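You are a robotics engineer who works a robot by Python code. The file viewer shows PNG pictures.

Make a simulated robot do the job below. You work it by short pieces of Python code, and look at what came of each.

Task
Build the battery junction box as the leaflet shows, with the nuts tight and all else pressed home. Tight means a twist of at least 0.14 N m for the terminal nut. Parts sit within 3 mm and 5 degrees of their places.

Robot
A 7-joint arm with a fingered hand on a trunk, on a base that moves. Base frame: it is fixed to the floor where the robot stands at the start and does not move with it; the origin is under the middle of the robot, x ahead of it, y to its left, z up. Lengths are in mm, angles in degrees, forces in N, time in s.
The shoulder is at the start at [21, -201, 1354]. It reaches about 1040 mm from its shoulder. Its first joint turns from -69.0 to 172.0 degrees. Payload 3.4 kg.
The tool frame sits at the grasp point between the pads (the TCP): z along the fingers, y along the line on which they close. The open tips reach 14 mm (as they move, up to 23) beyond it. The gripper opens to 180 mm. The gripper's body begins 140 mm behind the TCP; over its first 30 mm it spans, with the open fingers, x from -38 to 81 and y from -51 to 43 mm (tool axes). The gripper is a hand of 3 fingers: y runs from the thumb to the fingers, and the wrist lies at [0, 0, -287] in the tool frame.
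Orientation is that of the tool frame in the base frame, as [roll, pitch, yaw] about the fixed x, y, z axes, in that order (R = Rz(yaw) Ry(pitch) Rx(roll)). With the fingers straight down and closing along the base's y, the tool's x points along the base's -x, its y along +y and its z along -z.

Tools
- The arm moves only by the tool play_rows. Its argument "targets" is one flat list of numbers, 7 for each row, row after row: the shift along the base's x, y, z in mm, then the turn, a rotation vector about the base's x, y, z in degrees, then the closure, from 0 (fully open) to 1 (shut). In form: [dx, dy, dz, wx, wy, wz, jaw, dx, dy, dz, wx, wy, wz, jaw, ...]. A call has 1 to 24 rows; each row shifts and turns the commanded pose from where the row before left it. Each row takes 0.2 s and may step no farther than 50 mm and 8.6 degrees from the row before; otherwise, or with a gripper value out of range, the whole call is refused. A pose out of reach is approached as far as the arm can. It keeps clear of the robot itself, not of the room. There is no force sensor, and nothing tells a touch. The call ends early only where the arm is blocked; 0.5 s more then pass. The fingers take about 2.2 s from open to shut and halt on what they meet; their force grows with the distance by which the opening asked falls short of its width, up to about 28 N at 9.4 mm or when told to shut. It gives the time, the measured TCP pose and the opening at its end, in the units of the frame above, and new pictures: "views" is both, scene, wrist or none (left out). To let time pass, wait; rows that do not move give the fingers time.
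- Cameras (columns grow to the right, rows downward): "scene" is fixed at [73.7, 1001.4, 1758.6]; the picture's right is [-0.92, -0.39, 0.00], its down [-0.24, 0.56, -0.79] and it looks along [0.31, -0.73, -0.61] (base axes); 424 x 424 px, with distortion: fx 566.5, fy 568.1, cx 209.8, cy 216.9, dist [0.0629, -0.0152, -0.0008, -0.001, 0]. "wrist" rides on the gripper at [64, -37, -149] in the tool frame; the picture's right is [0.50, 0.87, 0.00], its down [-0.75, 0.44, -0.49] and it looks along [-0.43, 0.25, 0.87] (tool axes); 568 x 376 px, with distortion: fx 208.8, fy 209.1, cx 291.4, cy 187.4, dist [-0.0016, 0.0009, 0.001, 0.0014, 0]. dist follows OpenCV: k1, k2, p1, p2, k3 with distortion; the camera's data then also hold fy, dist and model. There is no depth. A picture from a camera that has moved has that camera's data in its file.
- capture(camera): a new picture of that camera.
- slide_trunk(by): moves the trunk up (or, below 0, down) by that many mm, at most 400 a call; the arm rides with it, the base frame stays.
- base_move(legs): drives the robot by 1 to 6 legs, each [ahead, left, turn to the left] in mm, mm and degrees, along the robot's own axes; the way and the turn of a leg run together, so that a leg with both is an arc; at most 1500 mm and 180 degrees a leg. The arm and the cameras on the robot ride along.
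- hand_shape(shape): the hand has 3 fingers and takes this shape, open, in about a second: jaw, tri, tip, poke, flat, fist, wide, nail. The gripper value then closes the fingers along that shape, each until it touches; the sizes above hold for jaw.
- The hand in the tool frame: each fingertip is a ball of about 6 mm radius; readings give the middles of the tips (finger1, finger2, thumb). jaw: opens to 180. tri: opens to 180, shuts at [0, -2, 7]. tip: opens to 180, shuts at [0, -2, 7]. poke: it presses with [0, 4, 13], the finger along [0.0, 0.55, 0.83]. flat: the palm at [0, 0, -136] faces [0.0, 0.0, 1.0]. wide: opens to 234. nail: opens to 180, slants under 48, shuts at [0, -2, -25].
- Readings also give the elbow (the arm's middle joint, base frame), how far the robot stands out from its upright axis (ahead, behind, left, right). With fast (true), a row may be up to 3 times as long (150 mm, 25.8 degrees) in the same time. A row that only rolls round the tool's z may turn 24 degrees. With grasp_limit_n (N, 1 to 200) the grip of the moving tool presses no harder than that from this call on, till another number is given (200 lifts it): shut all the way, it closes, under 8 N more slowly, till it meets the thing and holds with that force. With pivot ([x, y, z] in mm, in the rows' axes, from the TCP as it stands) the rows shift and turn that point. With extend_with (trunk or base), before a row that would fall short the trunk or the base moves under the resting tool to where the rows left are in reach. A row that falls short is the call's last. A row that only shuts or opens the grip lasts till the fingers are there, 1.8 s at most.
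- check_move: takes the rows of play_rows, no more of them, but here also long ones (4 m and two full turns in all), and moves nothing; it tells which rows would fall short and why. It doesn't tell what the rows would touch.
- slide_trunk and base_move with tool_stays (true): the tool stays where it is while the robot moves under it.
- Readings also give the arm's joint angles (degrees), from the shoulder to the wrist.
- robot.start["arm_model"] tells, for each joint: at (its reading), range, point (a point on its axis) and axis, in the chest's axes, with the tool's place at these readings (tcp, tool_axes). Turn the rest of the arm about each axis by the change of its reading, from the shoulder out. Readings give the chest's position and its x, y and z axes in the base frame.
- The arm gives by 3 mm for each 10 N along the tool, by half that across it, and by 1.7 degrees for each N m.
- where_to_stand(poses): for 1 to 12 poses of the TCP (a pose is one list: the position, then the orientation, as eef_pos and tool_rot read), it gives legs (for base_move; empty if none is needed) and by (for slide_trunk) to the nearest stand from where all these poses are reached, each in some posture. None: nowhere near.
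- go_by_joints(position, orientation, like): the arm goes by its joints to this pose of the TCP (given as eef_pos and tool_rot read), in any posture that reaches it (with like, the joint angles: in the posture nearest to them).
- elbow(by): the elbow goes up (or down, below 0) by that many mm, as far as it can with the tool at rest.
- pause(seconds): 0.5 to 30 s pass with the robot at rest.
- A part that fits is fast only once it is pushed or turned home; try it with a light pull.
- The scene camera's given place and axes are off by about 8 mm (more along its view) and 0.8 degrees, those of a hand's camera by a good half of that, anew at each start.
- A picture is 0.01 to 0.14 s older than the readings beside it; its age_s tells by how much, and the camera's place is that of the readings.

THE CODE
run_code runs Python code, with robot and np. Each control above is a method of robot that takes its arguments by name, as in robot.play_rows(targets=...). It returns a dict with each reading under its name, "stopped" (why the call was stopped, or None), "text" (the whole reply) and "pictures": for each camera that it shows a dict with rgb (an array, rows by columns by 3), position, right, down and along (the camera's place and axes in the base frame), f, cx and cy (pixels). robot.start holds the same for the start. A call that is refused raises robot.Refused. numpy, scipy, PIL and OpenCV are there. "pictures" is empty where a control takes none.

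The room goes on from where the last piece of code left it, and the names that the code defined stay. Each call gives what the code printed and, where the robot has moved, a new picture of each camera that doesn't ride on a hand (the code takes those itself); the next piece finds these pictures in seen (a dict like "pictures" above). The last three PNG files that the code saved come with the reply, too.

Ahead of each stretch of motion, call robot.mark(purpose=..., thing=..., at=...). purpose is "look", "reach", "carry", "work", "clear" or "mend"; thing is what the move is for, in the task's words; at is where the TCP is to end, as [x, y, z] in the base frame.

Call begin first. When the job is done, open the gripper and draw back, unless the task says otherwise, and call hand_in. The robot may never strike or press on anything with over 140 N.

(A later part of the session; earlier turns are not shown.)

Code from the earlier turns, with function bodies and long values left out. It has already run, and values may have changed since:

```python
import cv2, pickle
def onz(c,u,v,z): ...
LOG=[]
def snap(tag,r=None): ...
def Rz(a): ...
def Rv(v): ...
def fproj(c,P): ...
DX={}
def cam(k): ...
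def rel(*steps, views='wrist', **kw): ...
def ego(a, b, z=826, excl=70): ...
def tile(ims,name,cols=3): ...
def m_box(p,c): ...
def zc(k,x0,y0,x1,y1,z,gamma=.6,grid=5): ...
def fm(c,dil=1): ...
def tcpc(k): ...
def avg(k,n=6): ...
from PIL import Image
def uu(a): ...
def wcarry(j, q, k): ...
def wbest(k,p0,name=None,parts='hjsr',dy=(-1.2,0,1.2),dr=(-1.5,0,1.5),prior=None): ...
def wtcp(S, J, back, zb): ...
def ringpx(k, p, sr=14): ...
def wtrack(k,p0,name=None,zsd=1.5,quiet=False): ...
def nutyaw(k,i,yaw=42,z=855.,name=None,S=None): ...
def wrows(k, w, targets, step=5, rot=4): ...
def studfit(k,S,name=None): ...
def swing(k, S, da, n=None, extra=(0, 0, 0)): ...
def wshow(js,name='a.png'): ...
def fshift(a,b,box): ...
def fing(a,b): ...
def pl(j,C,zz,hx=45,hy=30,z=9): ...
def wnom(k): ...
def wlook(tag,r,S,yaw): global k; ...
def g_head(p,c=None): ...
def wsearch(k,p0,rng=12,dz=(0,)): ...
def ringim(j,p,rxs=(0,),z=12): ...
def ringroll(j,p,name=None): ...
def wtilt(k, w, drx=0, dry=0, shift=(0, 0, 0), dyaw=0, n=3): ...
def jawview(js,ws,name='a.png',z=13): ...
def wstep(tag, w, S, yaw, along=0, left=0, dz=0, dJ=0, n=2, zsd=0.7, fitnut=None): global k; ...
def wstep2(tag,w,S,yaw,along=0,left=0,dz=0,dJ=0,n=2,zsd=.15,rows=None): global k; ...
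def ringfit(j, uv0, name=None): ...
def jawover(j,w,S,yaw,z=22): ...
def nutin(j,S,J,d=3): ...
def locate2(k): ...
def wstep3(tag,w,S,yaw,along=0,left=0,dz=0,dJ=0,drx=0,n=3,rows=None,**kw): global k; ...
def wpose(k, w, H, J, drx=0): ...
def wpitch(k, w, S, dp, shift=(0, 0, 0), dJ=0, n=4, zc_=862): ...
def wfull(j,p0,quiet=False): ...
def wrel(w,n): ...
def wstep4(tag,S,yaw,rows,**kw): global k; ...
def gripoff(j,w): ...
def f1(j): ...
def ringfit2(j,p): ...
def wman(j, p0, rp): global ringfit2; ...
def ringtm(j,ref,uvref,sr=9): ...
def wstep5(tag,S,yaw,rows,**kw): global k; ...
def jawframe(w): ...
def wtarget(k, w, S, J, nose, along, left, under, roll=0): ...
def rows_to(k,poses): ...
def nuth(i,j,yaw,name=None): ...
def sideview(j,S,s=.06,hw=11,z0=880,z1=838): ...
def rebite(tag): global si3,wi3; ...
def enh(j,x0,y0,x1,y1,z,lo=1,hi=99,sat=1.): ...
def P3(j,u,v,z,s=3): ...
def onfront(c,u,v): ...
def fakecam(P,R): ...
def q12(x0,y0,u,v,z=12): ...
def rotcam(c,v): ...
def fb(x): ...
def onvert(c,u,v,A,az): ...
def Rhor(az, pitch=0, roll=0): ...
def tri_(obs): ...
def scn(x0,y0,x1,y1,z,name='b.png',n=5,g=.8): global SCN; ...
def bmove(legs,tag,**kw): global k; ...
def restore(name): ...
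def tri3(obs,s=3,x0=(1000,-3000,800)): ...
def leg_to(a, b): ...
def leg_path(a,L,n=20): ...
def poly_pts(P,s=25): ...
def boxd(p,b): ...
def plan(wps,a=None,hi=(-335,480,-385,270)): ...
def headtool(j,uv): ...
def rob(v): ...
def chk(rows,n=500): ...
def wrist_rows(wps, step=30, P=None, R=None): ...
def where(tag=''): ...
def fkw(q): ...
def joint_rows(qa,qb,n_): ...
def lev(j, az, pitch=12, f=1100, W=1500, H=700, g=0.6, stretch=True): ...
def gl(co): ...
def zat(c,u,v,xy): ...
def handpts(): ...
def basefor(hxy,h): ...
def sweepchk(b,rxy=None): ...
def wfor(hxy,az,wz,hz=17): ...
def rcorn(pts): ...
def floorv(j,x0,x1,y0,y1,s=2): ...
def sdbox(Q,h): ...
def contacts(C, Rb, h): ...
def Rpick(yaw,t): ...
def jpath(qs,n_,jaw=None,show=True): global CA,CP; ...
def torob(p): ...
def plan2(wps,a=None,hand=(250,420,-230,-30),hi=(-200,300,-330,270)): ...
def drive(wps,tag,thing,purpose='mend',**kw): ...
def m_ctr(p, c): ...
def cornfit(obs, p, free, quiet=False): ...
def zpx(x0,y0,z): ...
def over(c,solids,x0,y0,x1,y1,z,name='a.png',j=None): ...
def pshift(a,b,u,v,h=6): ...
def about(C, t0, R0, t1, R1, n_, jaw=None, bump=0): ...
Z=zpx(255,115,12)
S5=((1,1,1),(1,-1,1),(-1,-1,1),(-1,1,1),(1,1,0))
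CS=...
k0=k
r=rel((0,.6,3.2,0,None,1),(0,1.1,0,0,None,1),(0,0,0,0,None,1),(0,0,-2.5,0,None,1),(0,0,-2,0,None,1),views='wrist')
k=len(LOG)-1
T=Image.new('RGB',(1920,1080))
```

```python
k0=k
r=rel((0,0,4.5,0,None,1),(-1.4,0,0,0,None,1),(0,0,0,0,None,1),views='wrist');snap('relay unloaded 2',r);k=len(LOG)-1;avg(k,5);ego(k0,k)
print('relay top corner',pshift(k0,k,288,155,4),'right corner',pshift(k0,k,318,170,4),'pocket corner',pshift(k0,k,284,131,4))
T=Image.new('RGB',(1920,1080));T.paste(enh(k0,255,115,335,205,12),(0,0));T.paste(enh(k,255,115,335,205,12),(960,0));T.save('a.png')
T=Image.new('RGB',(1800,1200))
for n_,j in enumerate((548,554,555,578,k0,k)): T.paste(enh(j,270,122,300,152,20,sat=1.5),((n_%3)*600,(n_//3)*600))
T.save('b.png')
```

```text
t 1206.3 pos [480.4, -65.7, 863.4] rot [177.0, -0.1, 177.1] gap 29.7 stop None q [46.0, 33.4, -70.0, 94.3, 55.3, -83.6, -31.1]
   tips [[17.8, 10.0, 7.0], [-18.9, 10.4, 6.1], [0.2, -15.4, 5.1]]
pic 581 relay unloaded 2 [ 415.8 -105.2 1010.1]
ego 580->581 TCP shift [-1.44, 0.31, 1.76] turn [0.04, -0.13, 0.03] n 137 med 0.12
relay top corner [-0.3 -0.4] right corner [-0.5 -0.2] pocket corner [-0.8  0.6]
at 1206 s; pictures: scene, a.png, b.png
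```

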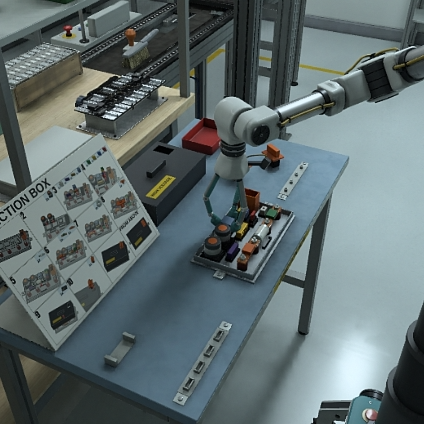

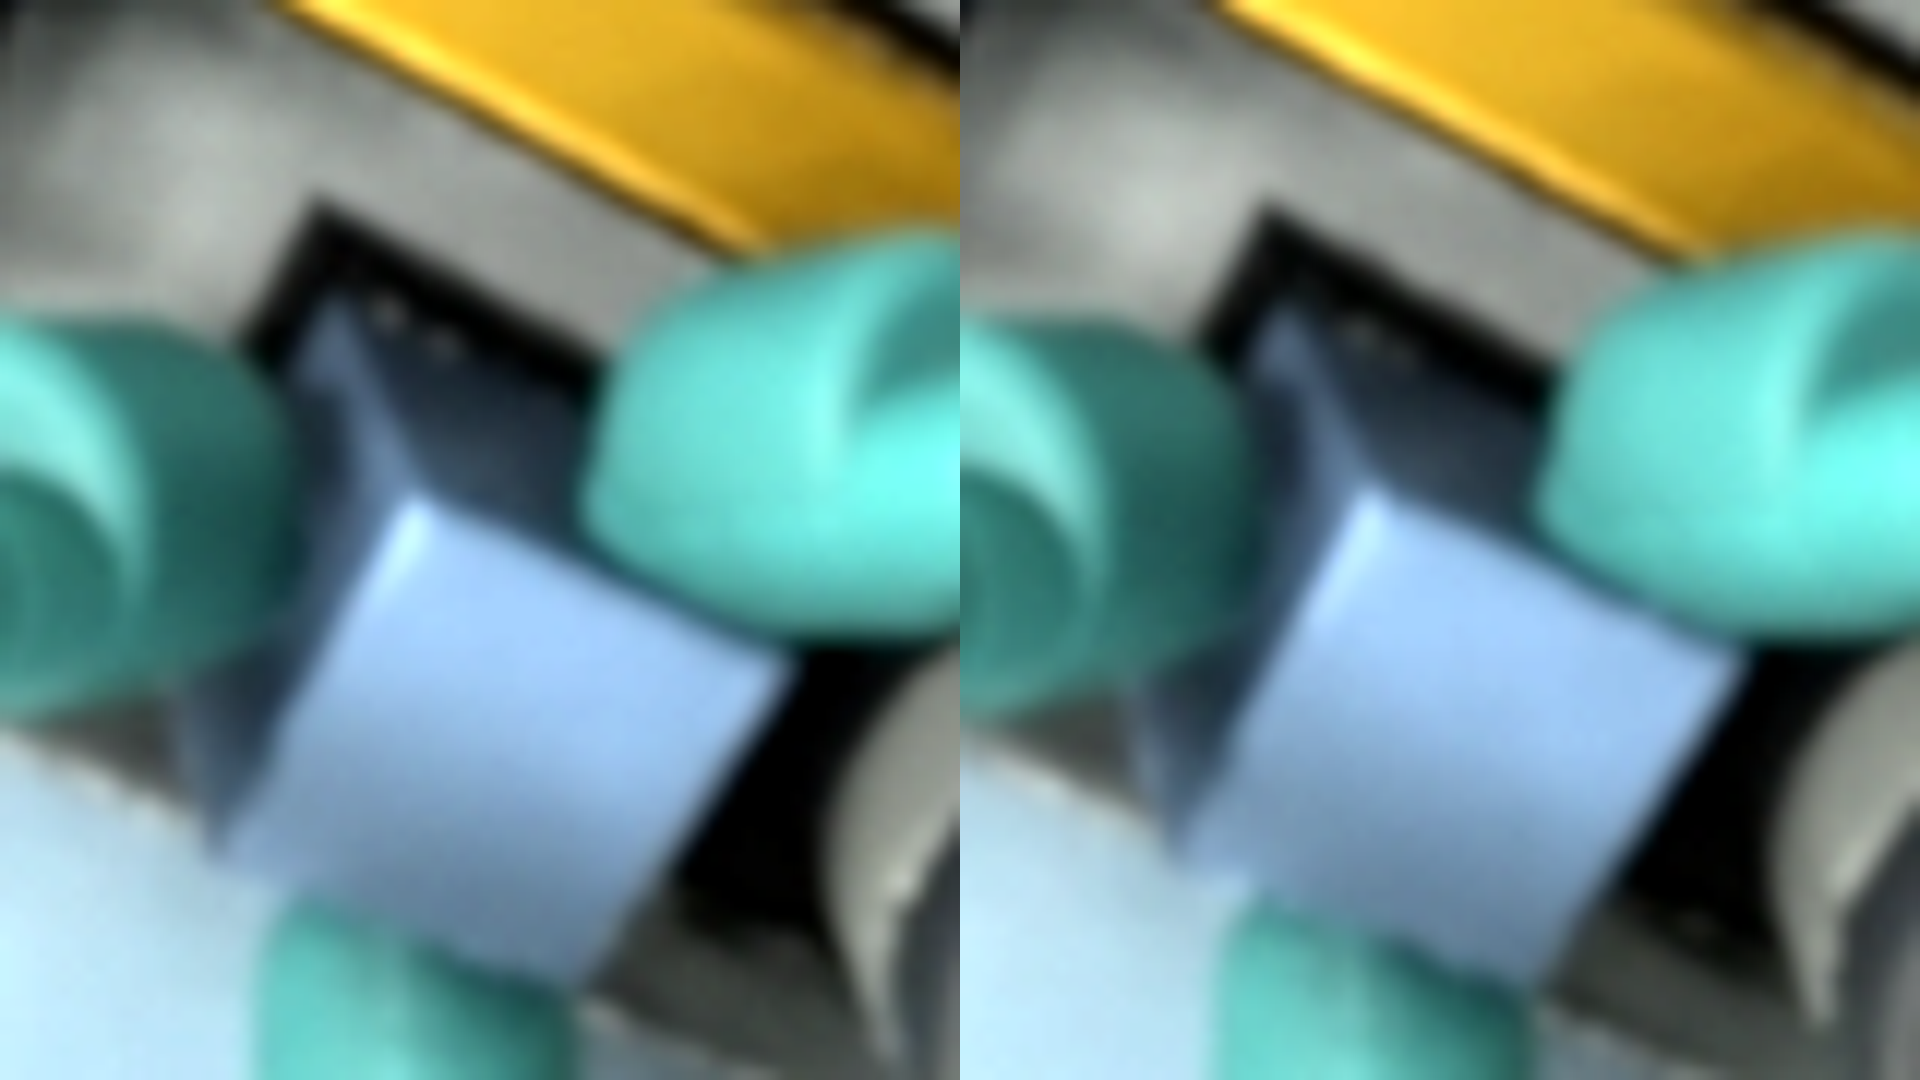

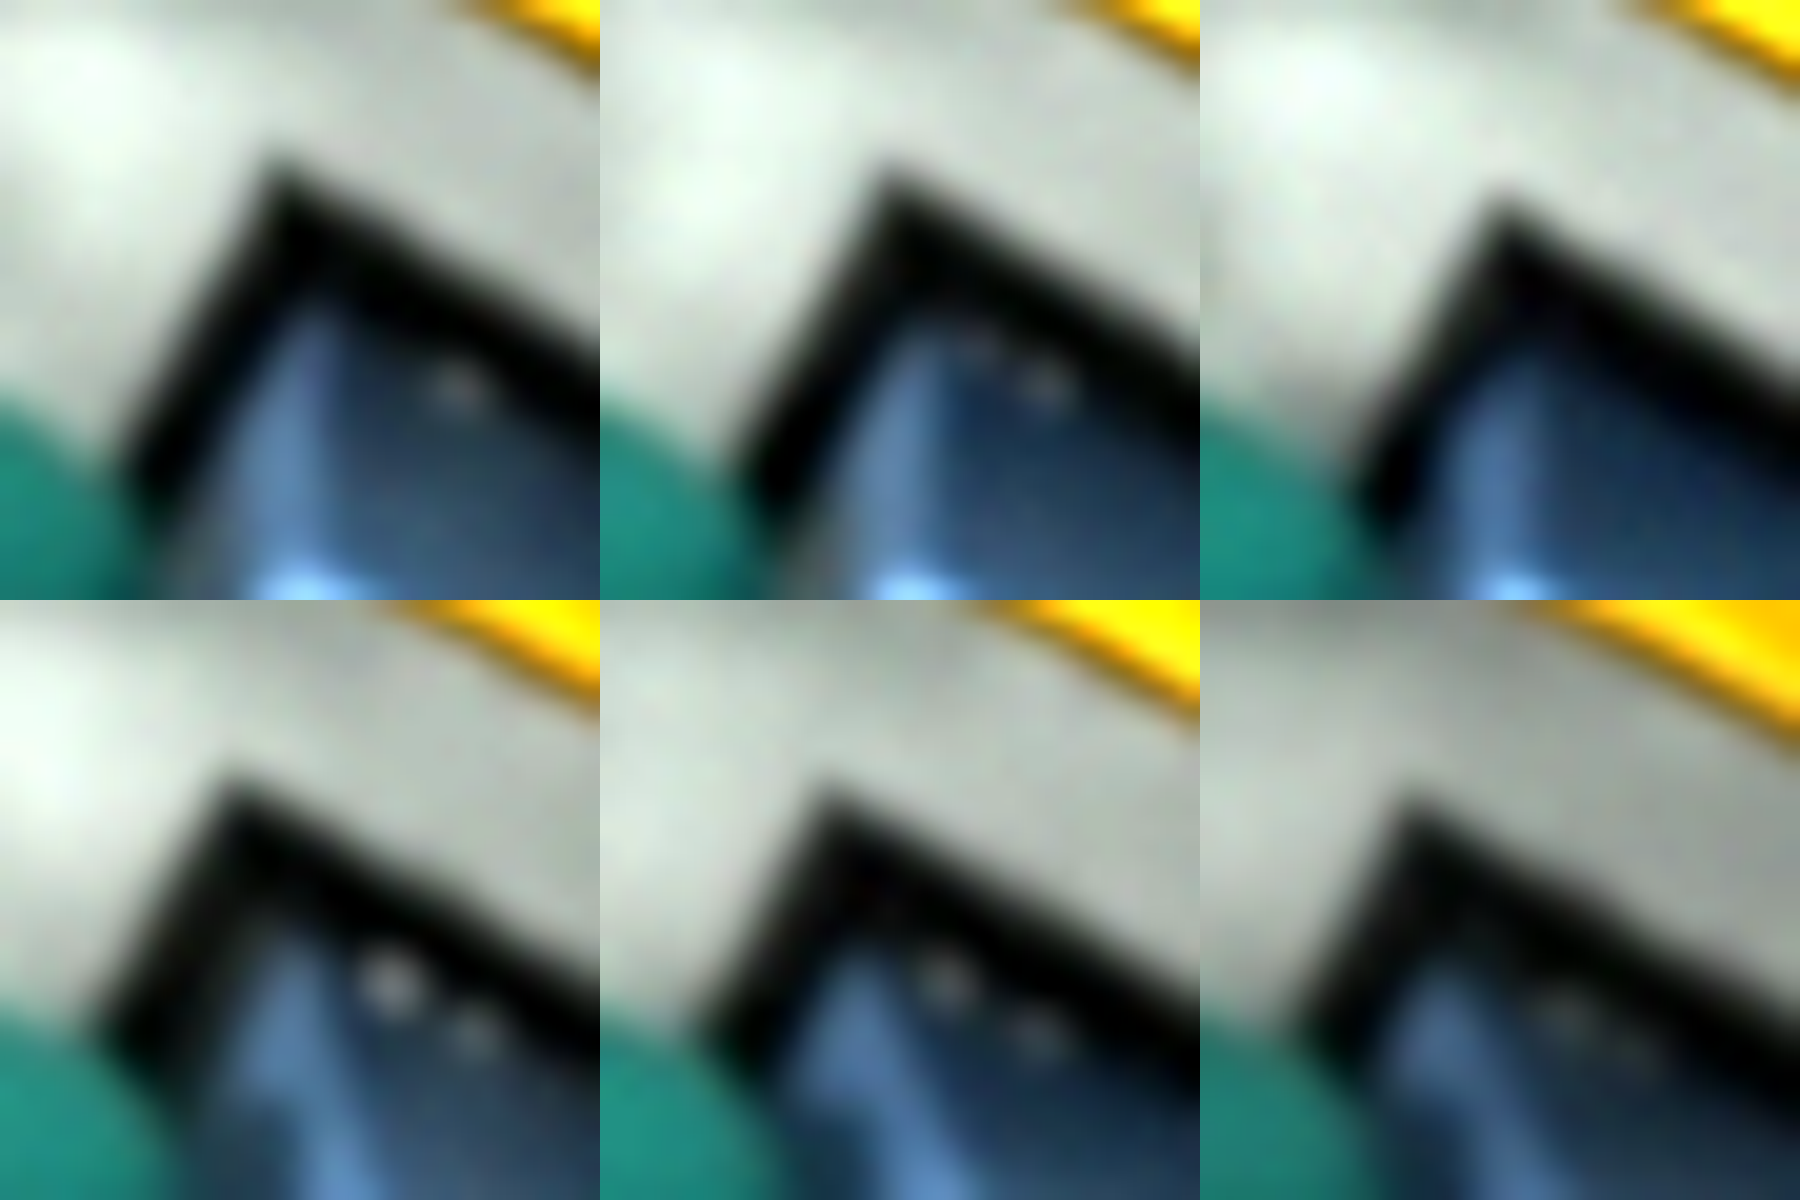

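```python
k0=k;w=np.r_[uu(177.4)*-3.5,0];d=Rv(w)@[0,-2,30]-[0,-2,30];print(d)
r=rel((.5,0,1.2,0,None,1),(d[0],d[1]+1.6,d[2]+.4,w,None,2),(0,0,0,0,None,1),views='wrist');snap('relay at rim 6',r);k=len(LOG)-1;avg(k,5);ego(k0,k)
T=Image.new('RGB',(1920,1080));T.paste(enh(k0,255,115,335,205,12),(0,0));T.paste(enh(k,255,115,335,205,12),(960,0));T.save('a.png')
T=Image.new('RGB',(1800,1200))
for n_,j in enumerate((548,554,575,578,k0,k)): T.paste(enh(j,268,122,298,152,20,sat=1.5),((n_%3)*600,(n_//3)*600))
T.save('b.png')
```

```text
[-0.1 -1.8 -0.2]
t 1207.4 pos [480.8, -63.9, 866.0] rot [173.2, -0.1, 177.2] gap 29.7 stop None q [45.0, 35.2, -68.1, 95.2, 57.7, -81.0, -33.1]
   tips [[17.8, 10.0, 7.0], [-18.1, 11.0, 6.1], [0.2, -15.4, 5.1]]
pic 582 relay at rim 6 [ 414.6 -115.4 1009.1]
ego 581->582 TCP shift [-1.5, -1.05, 1.83] turn [3.31, -0.32, -0.02] n 144 med 0.74
at 1207 s; pictures: scene, a.png, b.png
```

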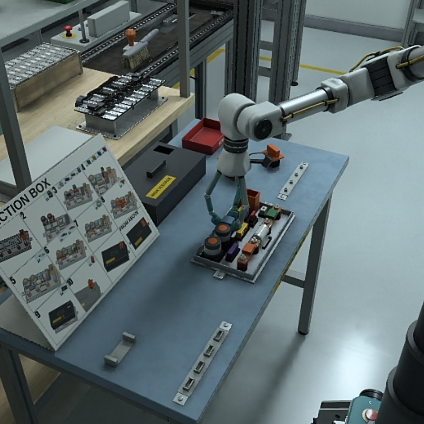

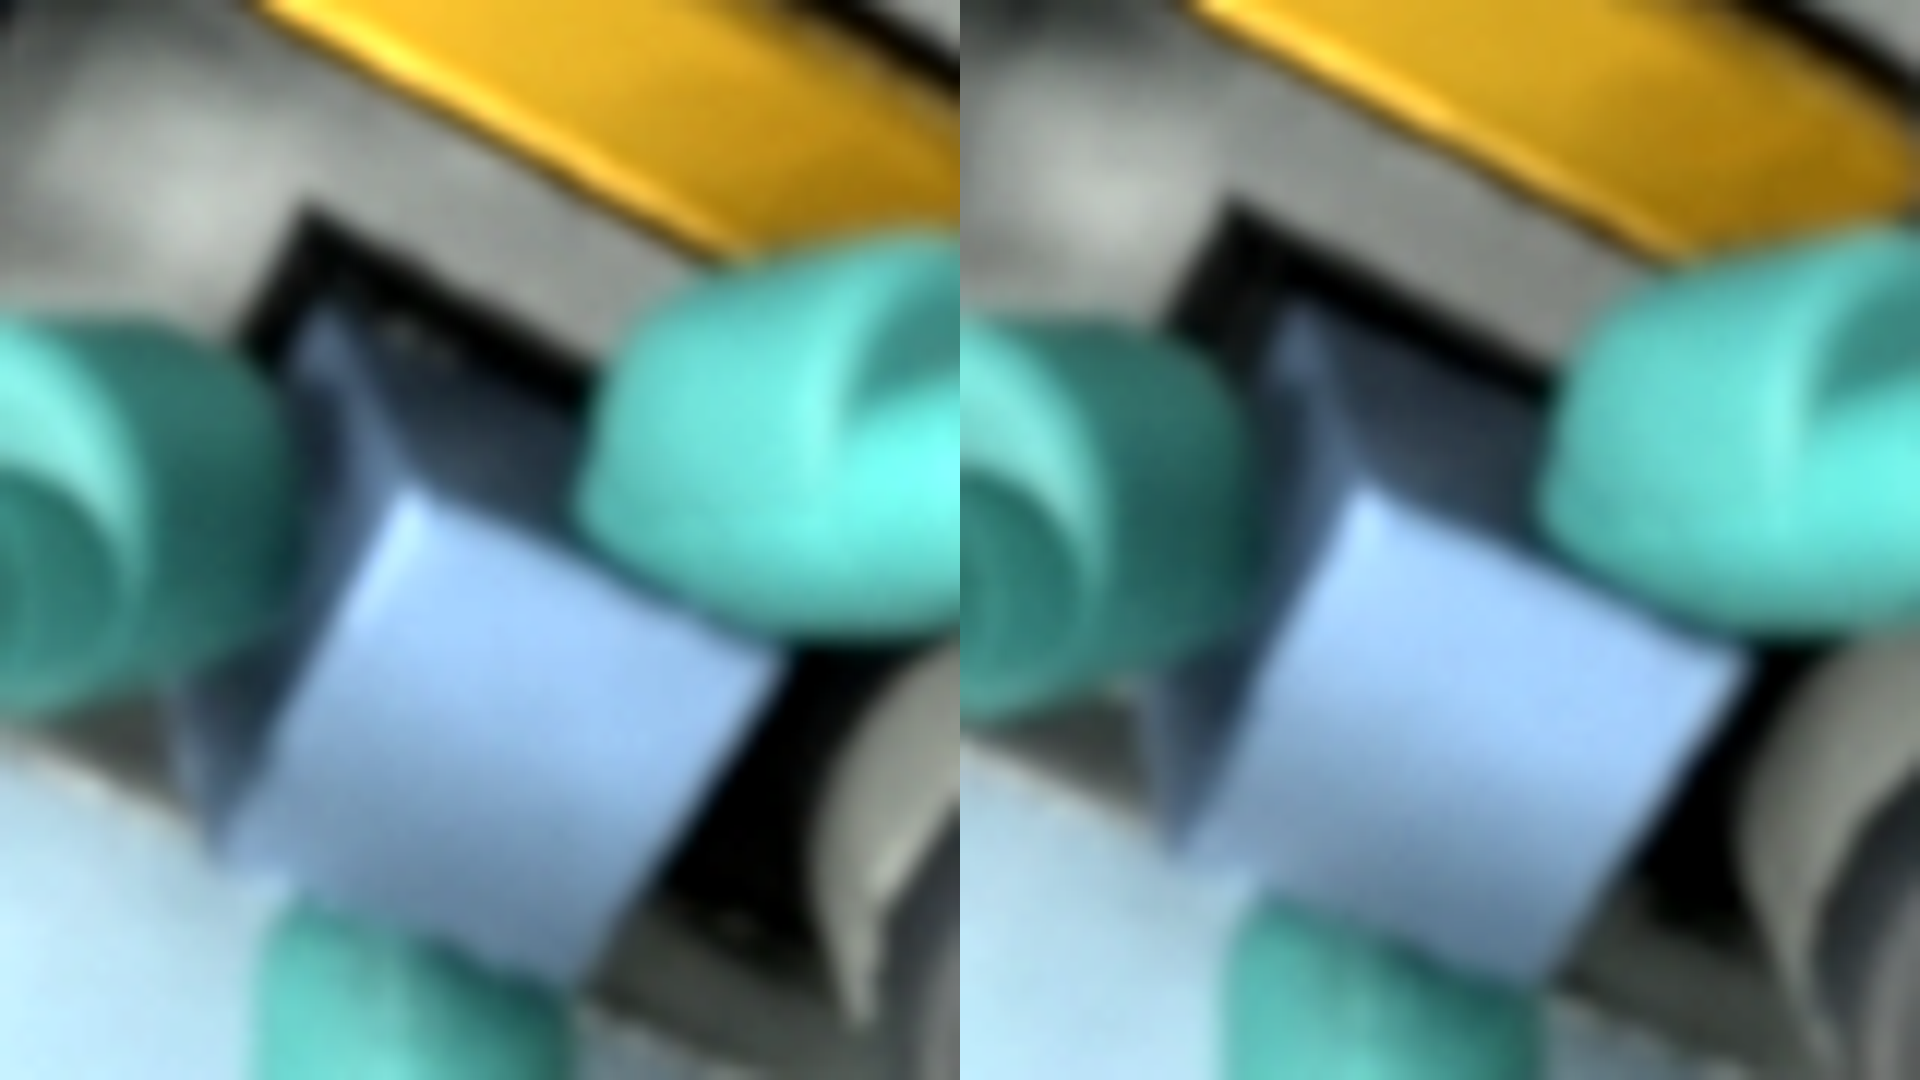

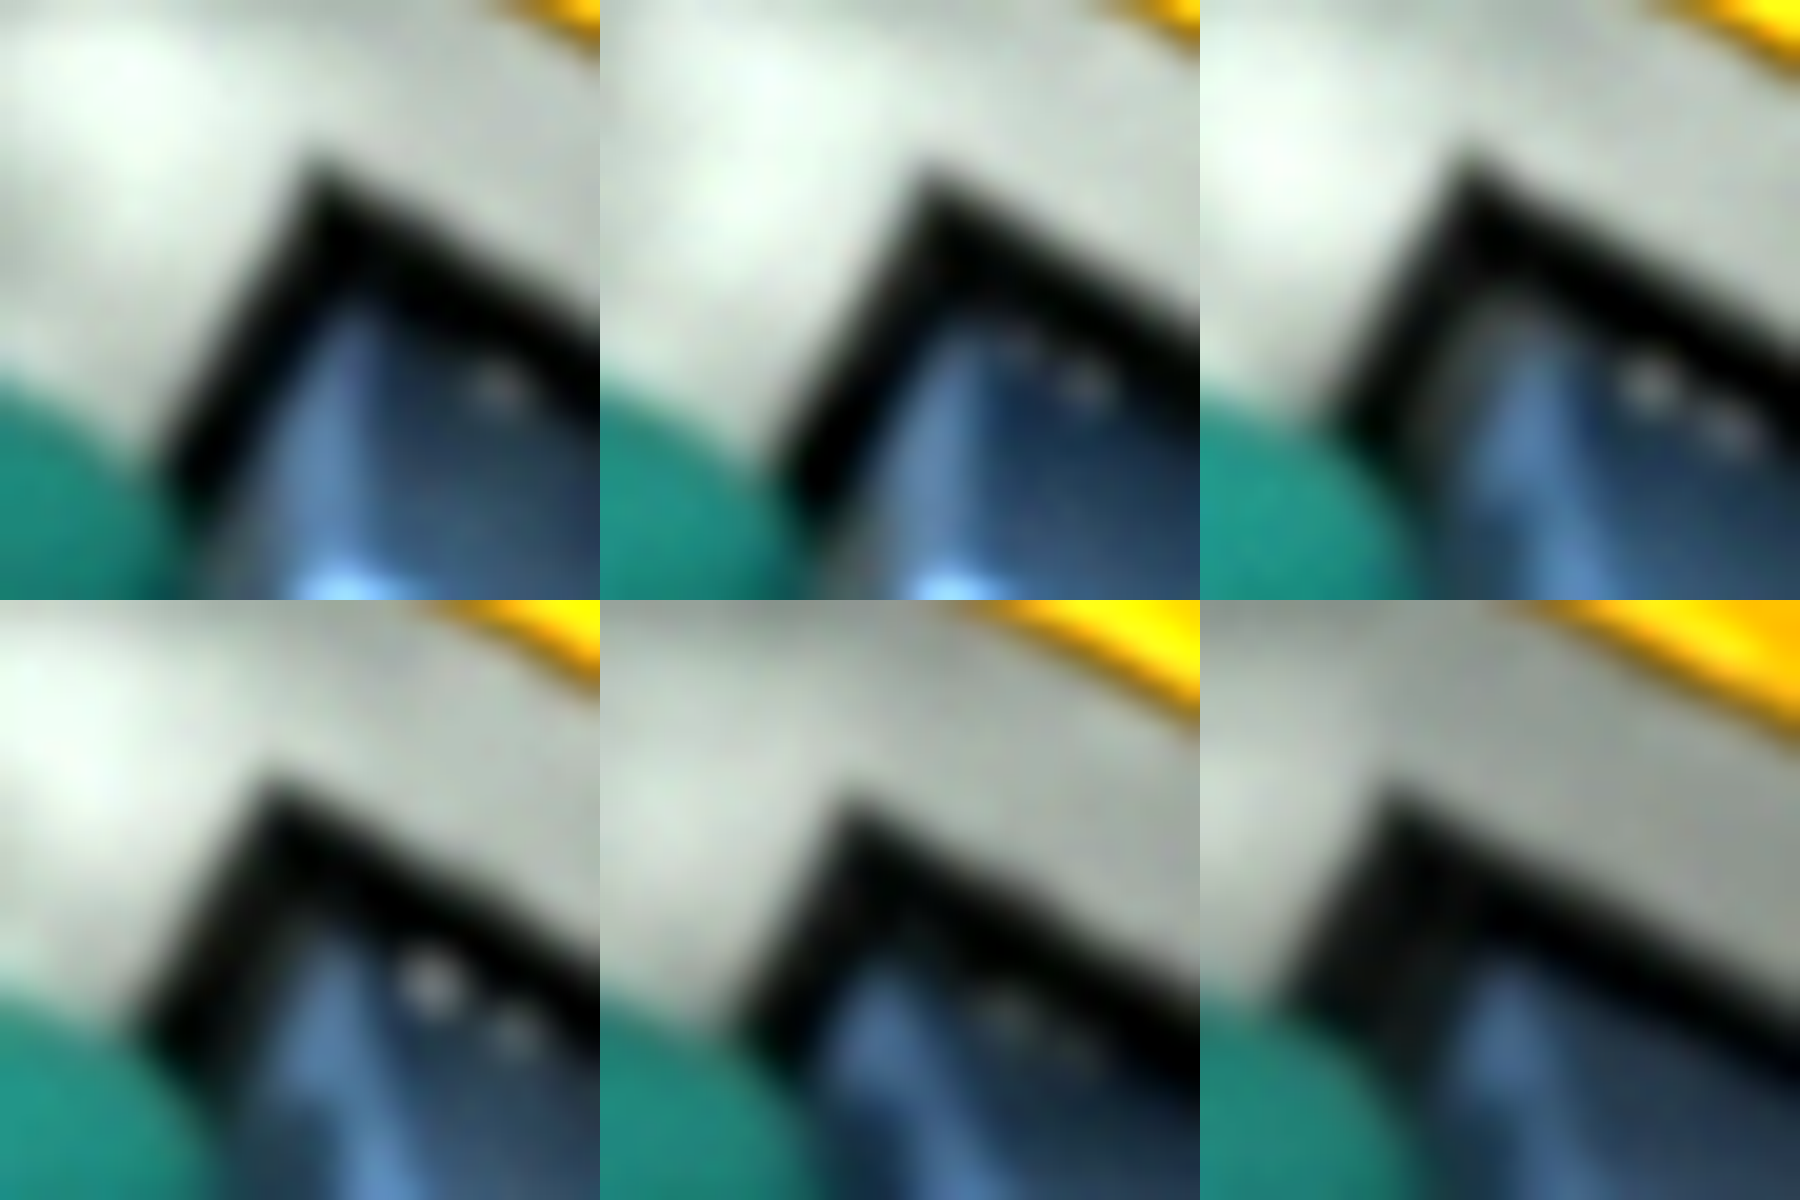

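```python
from scipy.ndimage import map_coordinates
def subedge(j,p0,p1,sg,w=2.2,n_=14,ch=None,t0=.15,t1=.85):
    im=LOG[j]['rgb'].astype(float);im=im.mean(2) if ch is None else im@np.array(ch,float);p0=np.array(p0,float);p1=np.array(p1,float);e=(p1-p0)/np.linalg.norm(p1-p0);nn=np.array([-e[1],e[0]]);s_=np.arange(-w-1,w+1.01,.1);out=[]
    for t in np.linspace(t0,t1,n_):
        q=p0+(p1-p0)*t;pr=np.mean([map_coordinates(im,((q+e*o)[None]+s_[:,None]*nn).T[::-1],order=3,mode='nearest') for o in (-.7,0,.7)],0);g_=sg*np.gradient(pr);g_[np.abs(s_)>w]=0;g_=np.maximum(g_-.6*g_.max(),0)
        out.append(q+nn*(g_@s_)/g_.sum())
    return np.array(out)
def lineaz(j,pts,z):
    Q=np.array([onz(cam(j),u,v,z)[:2] for u,v in pts]);m=Q.mean(0);d=np.linalg.svd(Q-m)[2][0];return (np.degrees(np.arctan2(d[1],d[0]))+45)%90-45,m,np.std((Q-m)@[-d[1],d[0]])
CS[553]=((367,430),(760,645),(520,980),(155,785),(375,280));CS[582]=((403,487),(797,660),(575,995),(208,860),(340,297));CS[581]=((408,490),(795,660),(575,995),(208,860),(330,298));CS[580]=((412,495),(803,665),(575,995),(205,860),(338,293));CS[549]=CS[548];CS[576]=((400,468),(795,652),(562,990),(192,825),(352,282))
for j in (548,549,553,572,576,578,579,580,581,582):
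    if j not in DX: locate2(j)
    n_,r_,f_,l_,b_=[Z(*p) for p in CS[j]];zt=tcpc(j)[0][2]
    a1=lineaz(j,subedge(j,r_,f_,1,t0=.12,t1=.7),zt);a2=lineaz(j,subedge(j,n_,l_,-1,t0=.15,t1=.75),zt)
    ye=lineaz(j,subedge(j,Z(380,15) if j<560 else Z(330,30),Z(720,215) if j<560 else Z(680,225),-1,w=4),845)
    print(j,'far x-edge %.1f (%.2f) near x-edge %.1f (%.2f) yellow %.1f (%.2f)'%(a1[0],a1[2],a2[0],a2[2],ye[0],ye[2]))
```

```text
548 far x-edge -4.1 (0.06) near x-edge 2.0 (0.11) yellow -2.4 (0.03)
549 far x-edge -3.2 (0.10) near x-edge 1.7 (0.07) yellow -2.2 (0.04)
553 far x-edge -3.9 (0.11) near x-edge 2.4 (0.13) yellow -2.4 (0.04)
572 far x-edge -3.6 (0.09) near x-edge 1.9 (0.11) yellow -1.9 (0.01)
576 far x-edge -2.1 (0.06) near x-edge 0.7 (0.15) yellow -2.1 (0.02)
578 far x-edge -2.4 (0.07) near x-edge 0.8 (0.11) yellow -2.0 (0.03)
579 far x-edge -1.6 (0.06) near x-edge -0.4 (0.05) yellow -2.3 (0.03)
580 far x-edge -0.6 (0.07) near x-edge 0.4 (0.19) yellow -2.4 (0.03)
581 far x-edge -0.7 (0.08) near x-edge 1.0 (0.17) yellow -2.1 (0.05)
582 far x-edge -1.5 (0.10) near x-edge 2.6 (0.22) yellow -2.0 (0.04)
at 1207 s; pictures: none, as the robot has not moved
```

```python
Z2=zpx(270,122,20)
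TB={548:((278,150),(325,300),2.5),553:((288,118),(335,335),6.8),572:((280,132),(318,305),4.2),573:((280,165),(318,320),0),575:((232,148),(310,335),2),576:((280,148),(303,322),2.6),577:((240,155),(272,322),0),578:((237,160),(305,330),3.3),580:((225,168),(260,335),0),581:((210,182),(248,350),.8),582:((155,172),(278,350),2)}
def cornoff(j,o_,q_,h_):
    c_=cam(j);Oc=onz(c_,*(Z2(*o_)+[.4,.7]),825.3)[:2];Q=onz(c_,*(Z2(*q_)+[0,.3]),833.6+h_)[:2];return Rz(2.7)[:2,:2]@(Q-Oc)-2.3
for j,v in TB.items(): print(j,LOG[j]['tag'],cornoff(j,*v).round(2))
```

```text
548 relay at rim [-0.4  0.9]
553 relay lifted clear [1.2 1.8]
572 relay at rim 2 [0.3 0.2]
573 relay entering 2 [0.5 0.4]
575 relay at rim 3 [0.5 2.4]
576 relay at rim 4 [ 1.  -0.1]
577 relay entering 4 [1.1 0.6]
578 relay at rim 5 [-0.3  1.5]
580 relay entering 6 [1.  0.6]
581 relay unloaded 2 [0.8 0.6]
582 relay at rim 6 [-0.8  3.3]
at 1207 s; pictures: none, as the robot has not moved
```

```python
k0=k
r=rel((1.3,-1.3,1.0,-1.5,None,1),(0,0,-1,0,None,1),views='wrist');snap('relay at rim 7',r);k=len(LOG)-1;avg(k,5);ego(k0,k);locate2(k)
T=Image.new('RGB',(1800,600))
for n_,j in enumerate((548,578,k)): T.paste(enh(j,270,122,300,152,20,sat=1.5),(n_*600,0))
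T.save('b.png')
```

```text
t 1208.2 pos [482.3, -64.6, 864.7] rot [173.0, -0.4, 175.6] gap 29.2 stop None q [44.8, 35.1, -67.7, 94.8, 57.7, -80.9, -32.1]
   tips [[17.8, 10.0, 7.0], [-18.0, 11.7, 6.5], [0.2, -15.4, 5.1]]
pic 583 relay at rim 7 [ 414.6 -114.7 1008.3]
ego 582->583 TCP shift [2.0, -1.41, -0.8] turn [0.15, 0.02, -1.57] n 147 med 0.15
at 1208 s; pictures: scene, b.png
```

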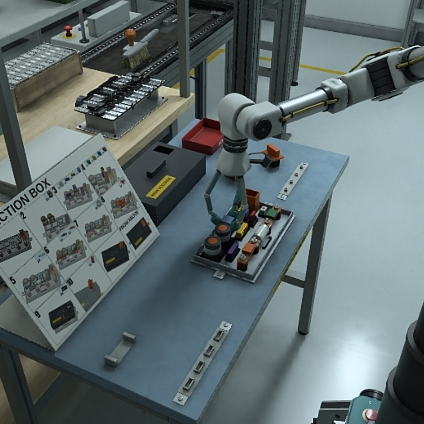

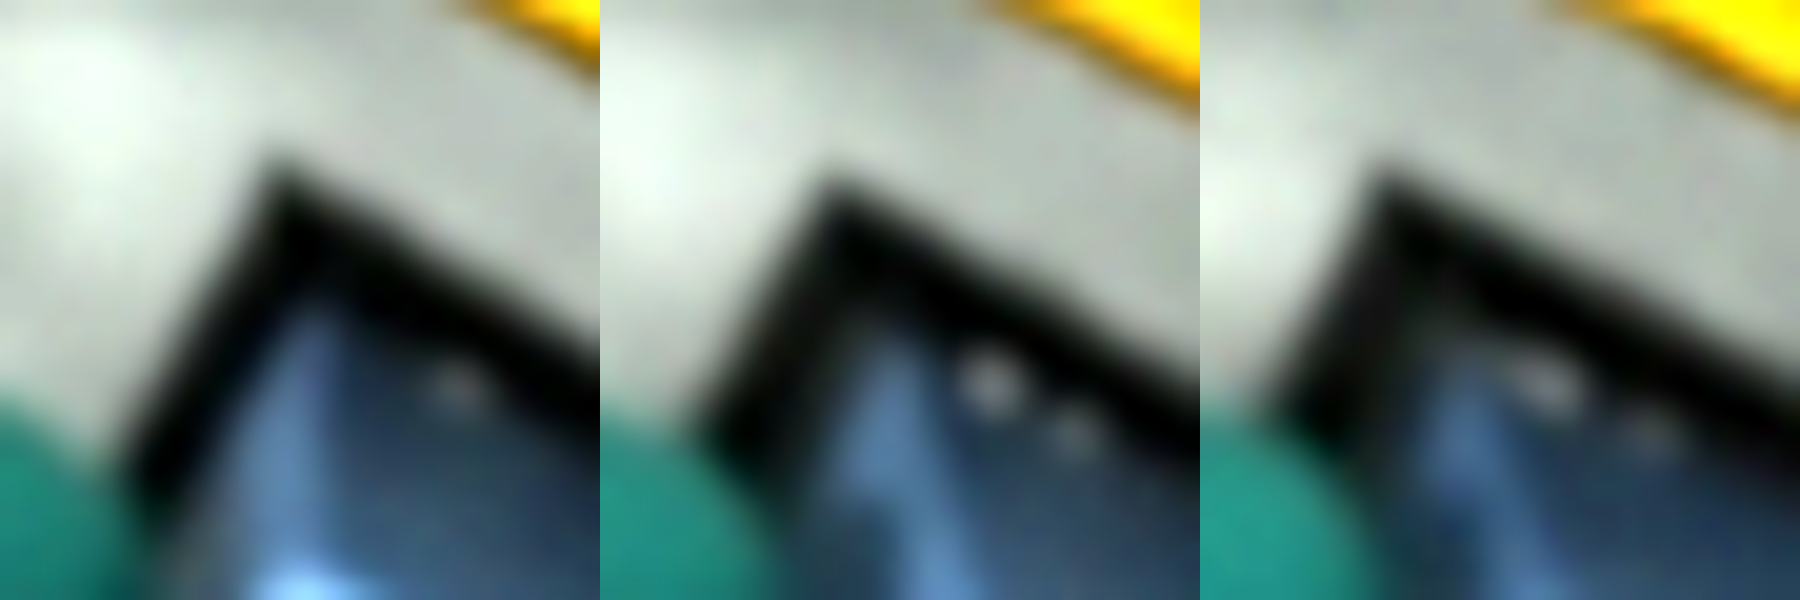

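```python
import inspect
for j in range(545,584): print(j,LOG[j]['tag'],LOG[j]['eef'],LOG[j]['rot'])
enh(583,270,122,300,152,20).save('a.png')
enh(583,230,100,350,220,8).save('b.png')
Image.fromarray(LOG[583]['rgb']).resize((1136,752),Image.BICUBIC).save('c.png')
print(cornoff(583,(185,155),(265,355),1.5))
```

```text
545 round upright relay [417.4 203.2 851.4] [-179.9   -0.1   54. ]
546 upright relay gripped [417.1 202.9 851.2] [-179.9   -0.1   54. ]
547 relay over pocket [483.7 -63.5 898.3] [179.8   0.1 177.4]
548 relay at rim [483.8 -64.5 867.4] [179.9   0.  177.3]
549 relay entering [484.3 -64.  860.9] [179.8  -0.1 177.5]
550 relay pressed [483.7 -63.9 855.3] [179.9   0.1 177.4]
551 relay pressed 2 [485. -65. 856.] [179.8   0.2 177.4]
552 relay pull [483.6 -64.9 860.9] [179.9   0.1 177.4]
553 relay lifted clear [483.8 -64.6 870.6] [179.9   0.1 177.4]
554 relay re-entering [484.1 -64.8 862.5] [179.9   0.  177.5]
555 relay down [484.1 -65.2 856.3] [180.    0.  177.5]
556 relay pressed 3 [484.8 -64.2 854. ] [179.7   0.3 177.4]
557 relay unloaded [484.5 -63.2 855.4] [179.8   0.2 177.4]
558 relay light pull [483.5 -63.3 857.1] [179.9  -0.1 177.3]
559 relay light pull 2 [484.8 -64.7 859.7] [179.8  -0.1 177.3]
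560 relay pressed 4 [485.3 -65.2 850.9] [179.8   0.2 177.4]
561 relay pull 3 [484.  -66.  855.5] [-180.     0.   177.4]
562 relay out [483.3 -67.9 926.9] [179.7   0.2 177.4]
563 relay low 2 [446.1 240.6 854.9] [-114.8   -0.3  -10.1]
564 relay laid [446.3 240.1 850.9] [-114.9   -0.3  -10.2]
565 round lying relay [447.  250.9 847. ] [-179.9    0.1  -10.6]
566 lying relay gripped [448.9 249.7 845.7] [-179.8    0.1  -10.6]
567 relay low 3 [447.4 229.  855.6] [-114.2    0.3  -10. ]
568 relay stood 2 [445.5 229.7 847.8] [-114.    0.  -10.]
569 round upright relay 2 [446.4 234.1 851.8] [179.7   0.  -10. ]
570 upright relay gripped 2 [445.5 230.  851. ] [179.8   0.  -10. ]
571 relay over pocket 2 [483.9 -64.4 878.6] [-179.9   -0.3  177.1]
572 relay at rim 2 [484.3 -65.7 867.8] [176.9  -0.2 177.1]
573 relay entering 2 [483.7 -65.4 862. ] [176.9  -0.1 177.1]
574 relay entering 3 [483.1 -63.5 862.1] [177.1  -0.2 177. ]
575 relay at rim 3 [483.8 -63.6 864.6] [177.   -0.3 177.2]
576 relay at rim 4 [484.5 -65.7 865.5] [177.1  -0.1 177.1]
577 relay entering 4 [483.  -63.9 862.9] [177.1   0.  177.1]
578 relay at rim 5 [481.9 -64.9 867.2] [177.1  -0.1 177.1]
579 relay entering 5 [482.1 -65.  861.7] [176.9  -0.1 177.1]
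580 relay entering 6 [481.7 -63.  860.9] [177.   -0.1 177.1]
581 relay unloaded 2 [480.4 -65.7 863.4] [177.   -0.1 177.1]
582 relay at rim 6 [480.8 -63.9 866. ] [173.2  -0.1 177.2]
583 relay at rim 7 [482.3 -64.6 864.7] [173.   -0.4 175.6]
[1.2 2.1]
at 1208 s; pictures: a.png, b.png, c.png
```

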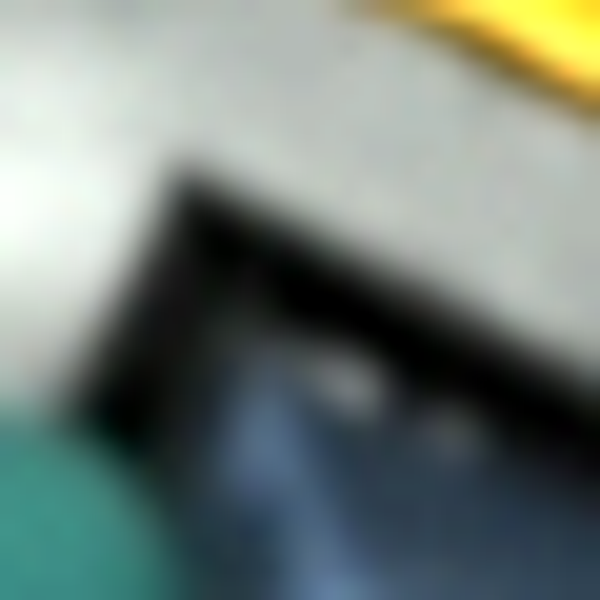

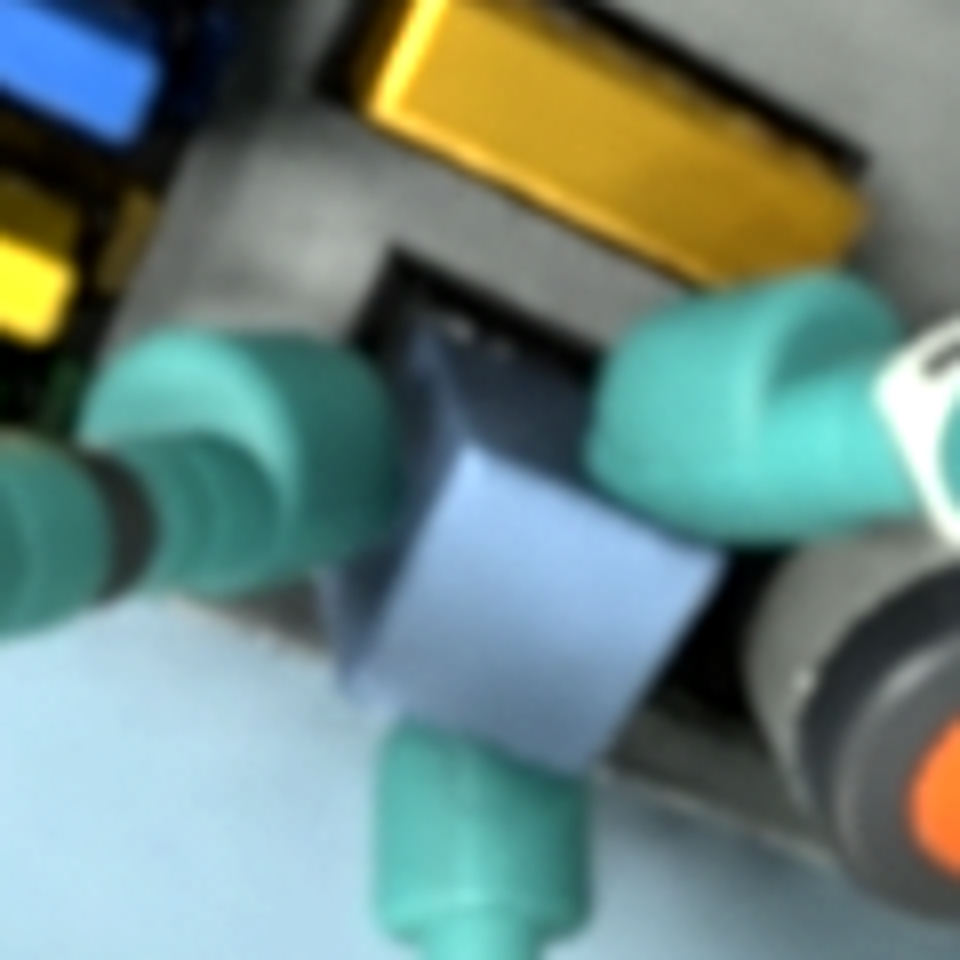

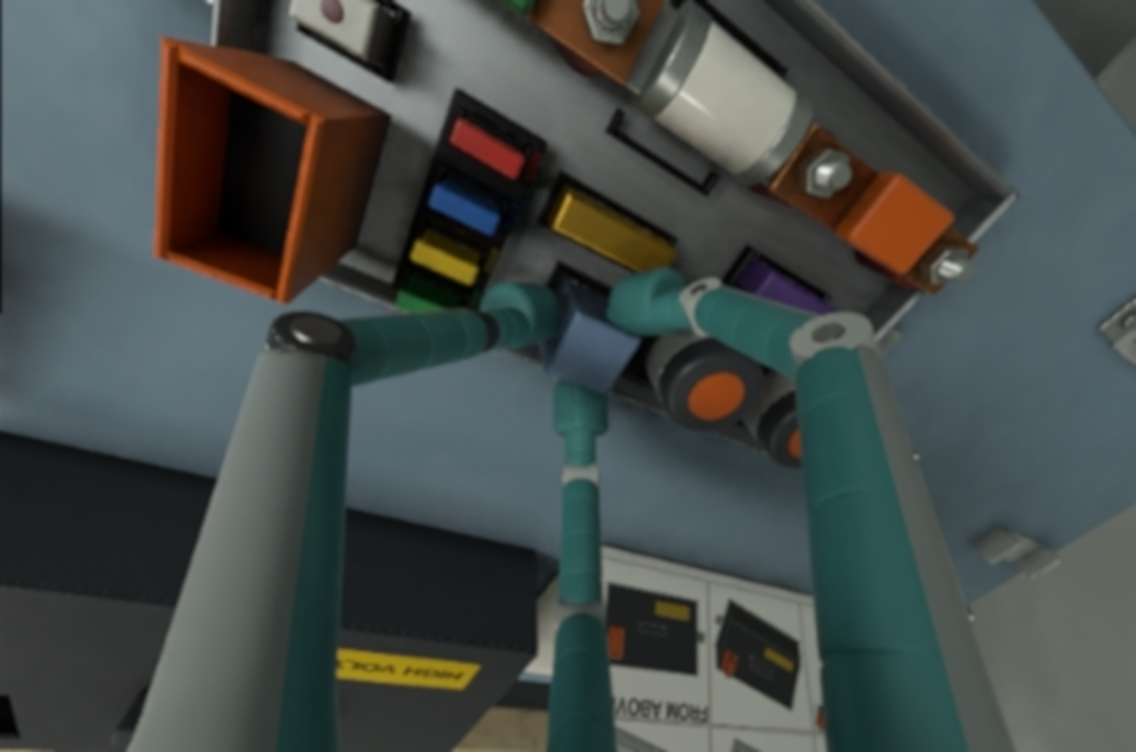

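```python
robot.mark(purpose='carry',thing='blue relay',at=[482,-64.5,858.5])
r=rel((-0.3,0,-6,0,None,3),(0,0,0));snap('relay entering 7',r);k=len(LOG)-1
ego(k-1,k)
print(pshift(k-1,k,289,156),pshift(k-1,k,320,170))
enh(k,230,100,350,220,8).save('b.png');enh(k,270,122,300,152,20).save('a.png')
```

```text
t 1209.4 pos [482.4, -65.5, 860.0] rot [173.0, -0.3, 175.7] gap 30.0 stop None q [44.6, 34.9, -67.8, 94.1, 57.5, -80.3, -32.5]
   tips [[17.3, 9.9, 7.2], [-17.6, 10.8, 6.6], [0.2, -15.4, 5.1]]
pic 584 relay entering 7 [ 415.3 -114.6 1005.2]
ego 583->584 TCP shift [0.7, 0.01, -5.0] turn [0.04, 0.11, 0.08] n 144 med 0.20
[0.8 0.7] [ 1.  -0.1]
at 1209 s; pictures: scene, b.png, a.png
```

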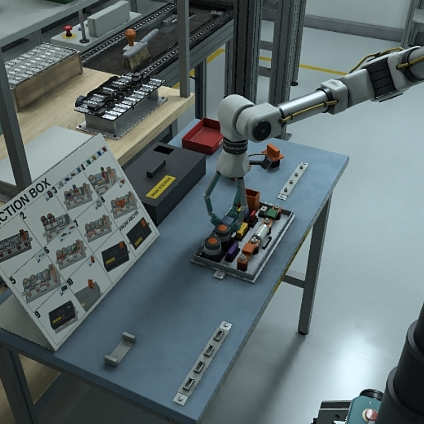

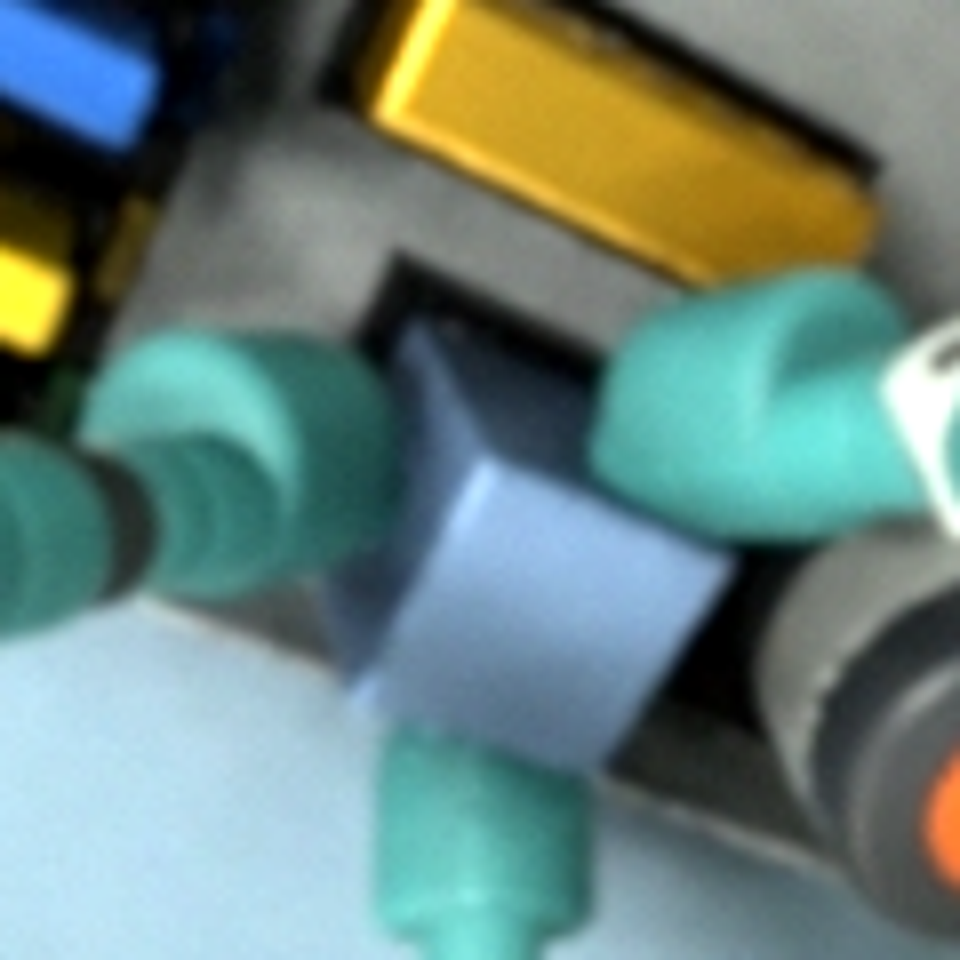

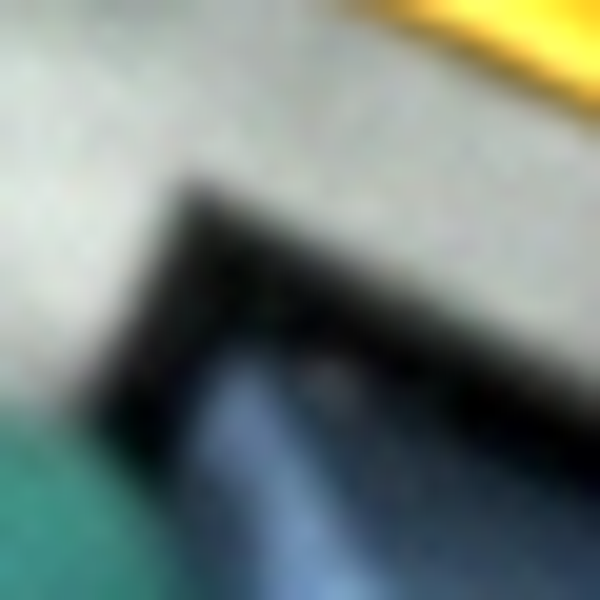

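```python
tile([enh(j,255,115,335,205,10) for j in (548,549,550)],3).save('a.png') if False else None
```

```text
at 1209 s; pictures: none, as the robot has not moved
```

```python
tile([enh(j,260,120,330,205,9) for j in (548,549,550,571,583,584)],'a.png',3)
enh(547,240,100,340,200,10).save('b.png')
enh(562,240,90,340,190,10).save('c.png')
```

```text
at 1209 s; pictures: a.png, b.png, c.png
```

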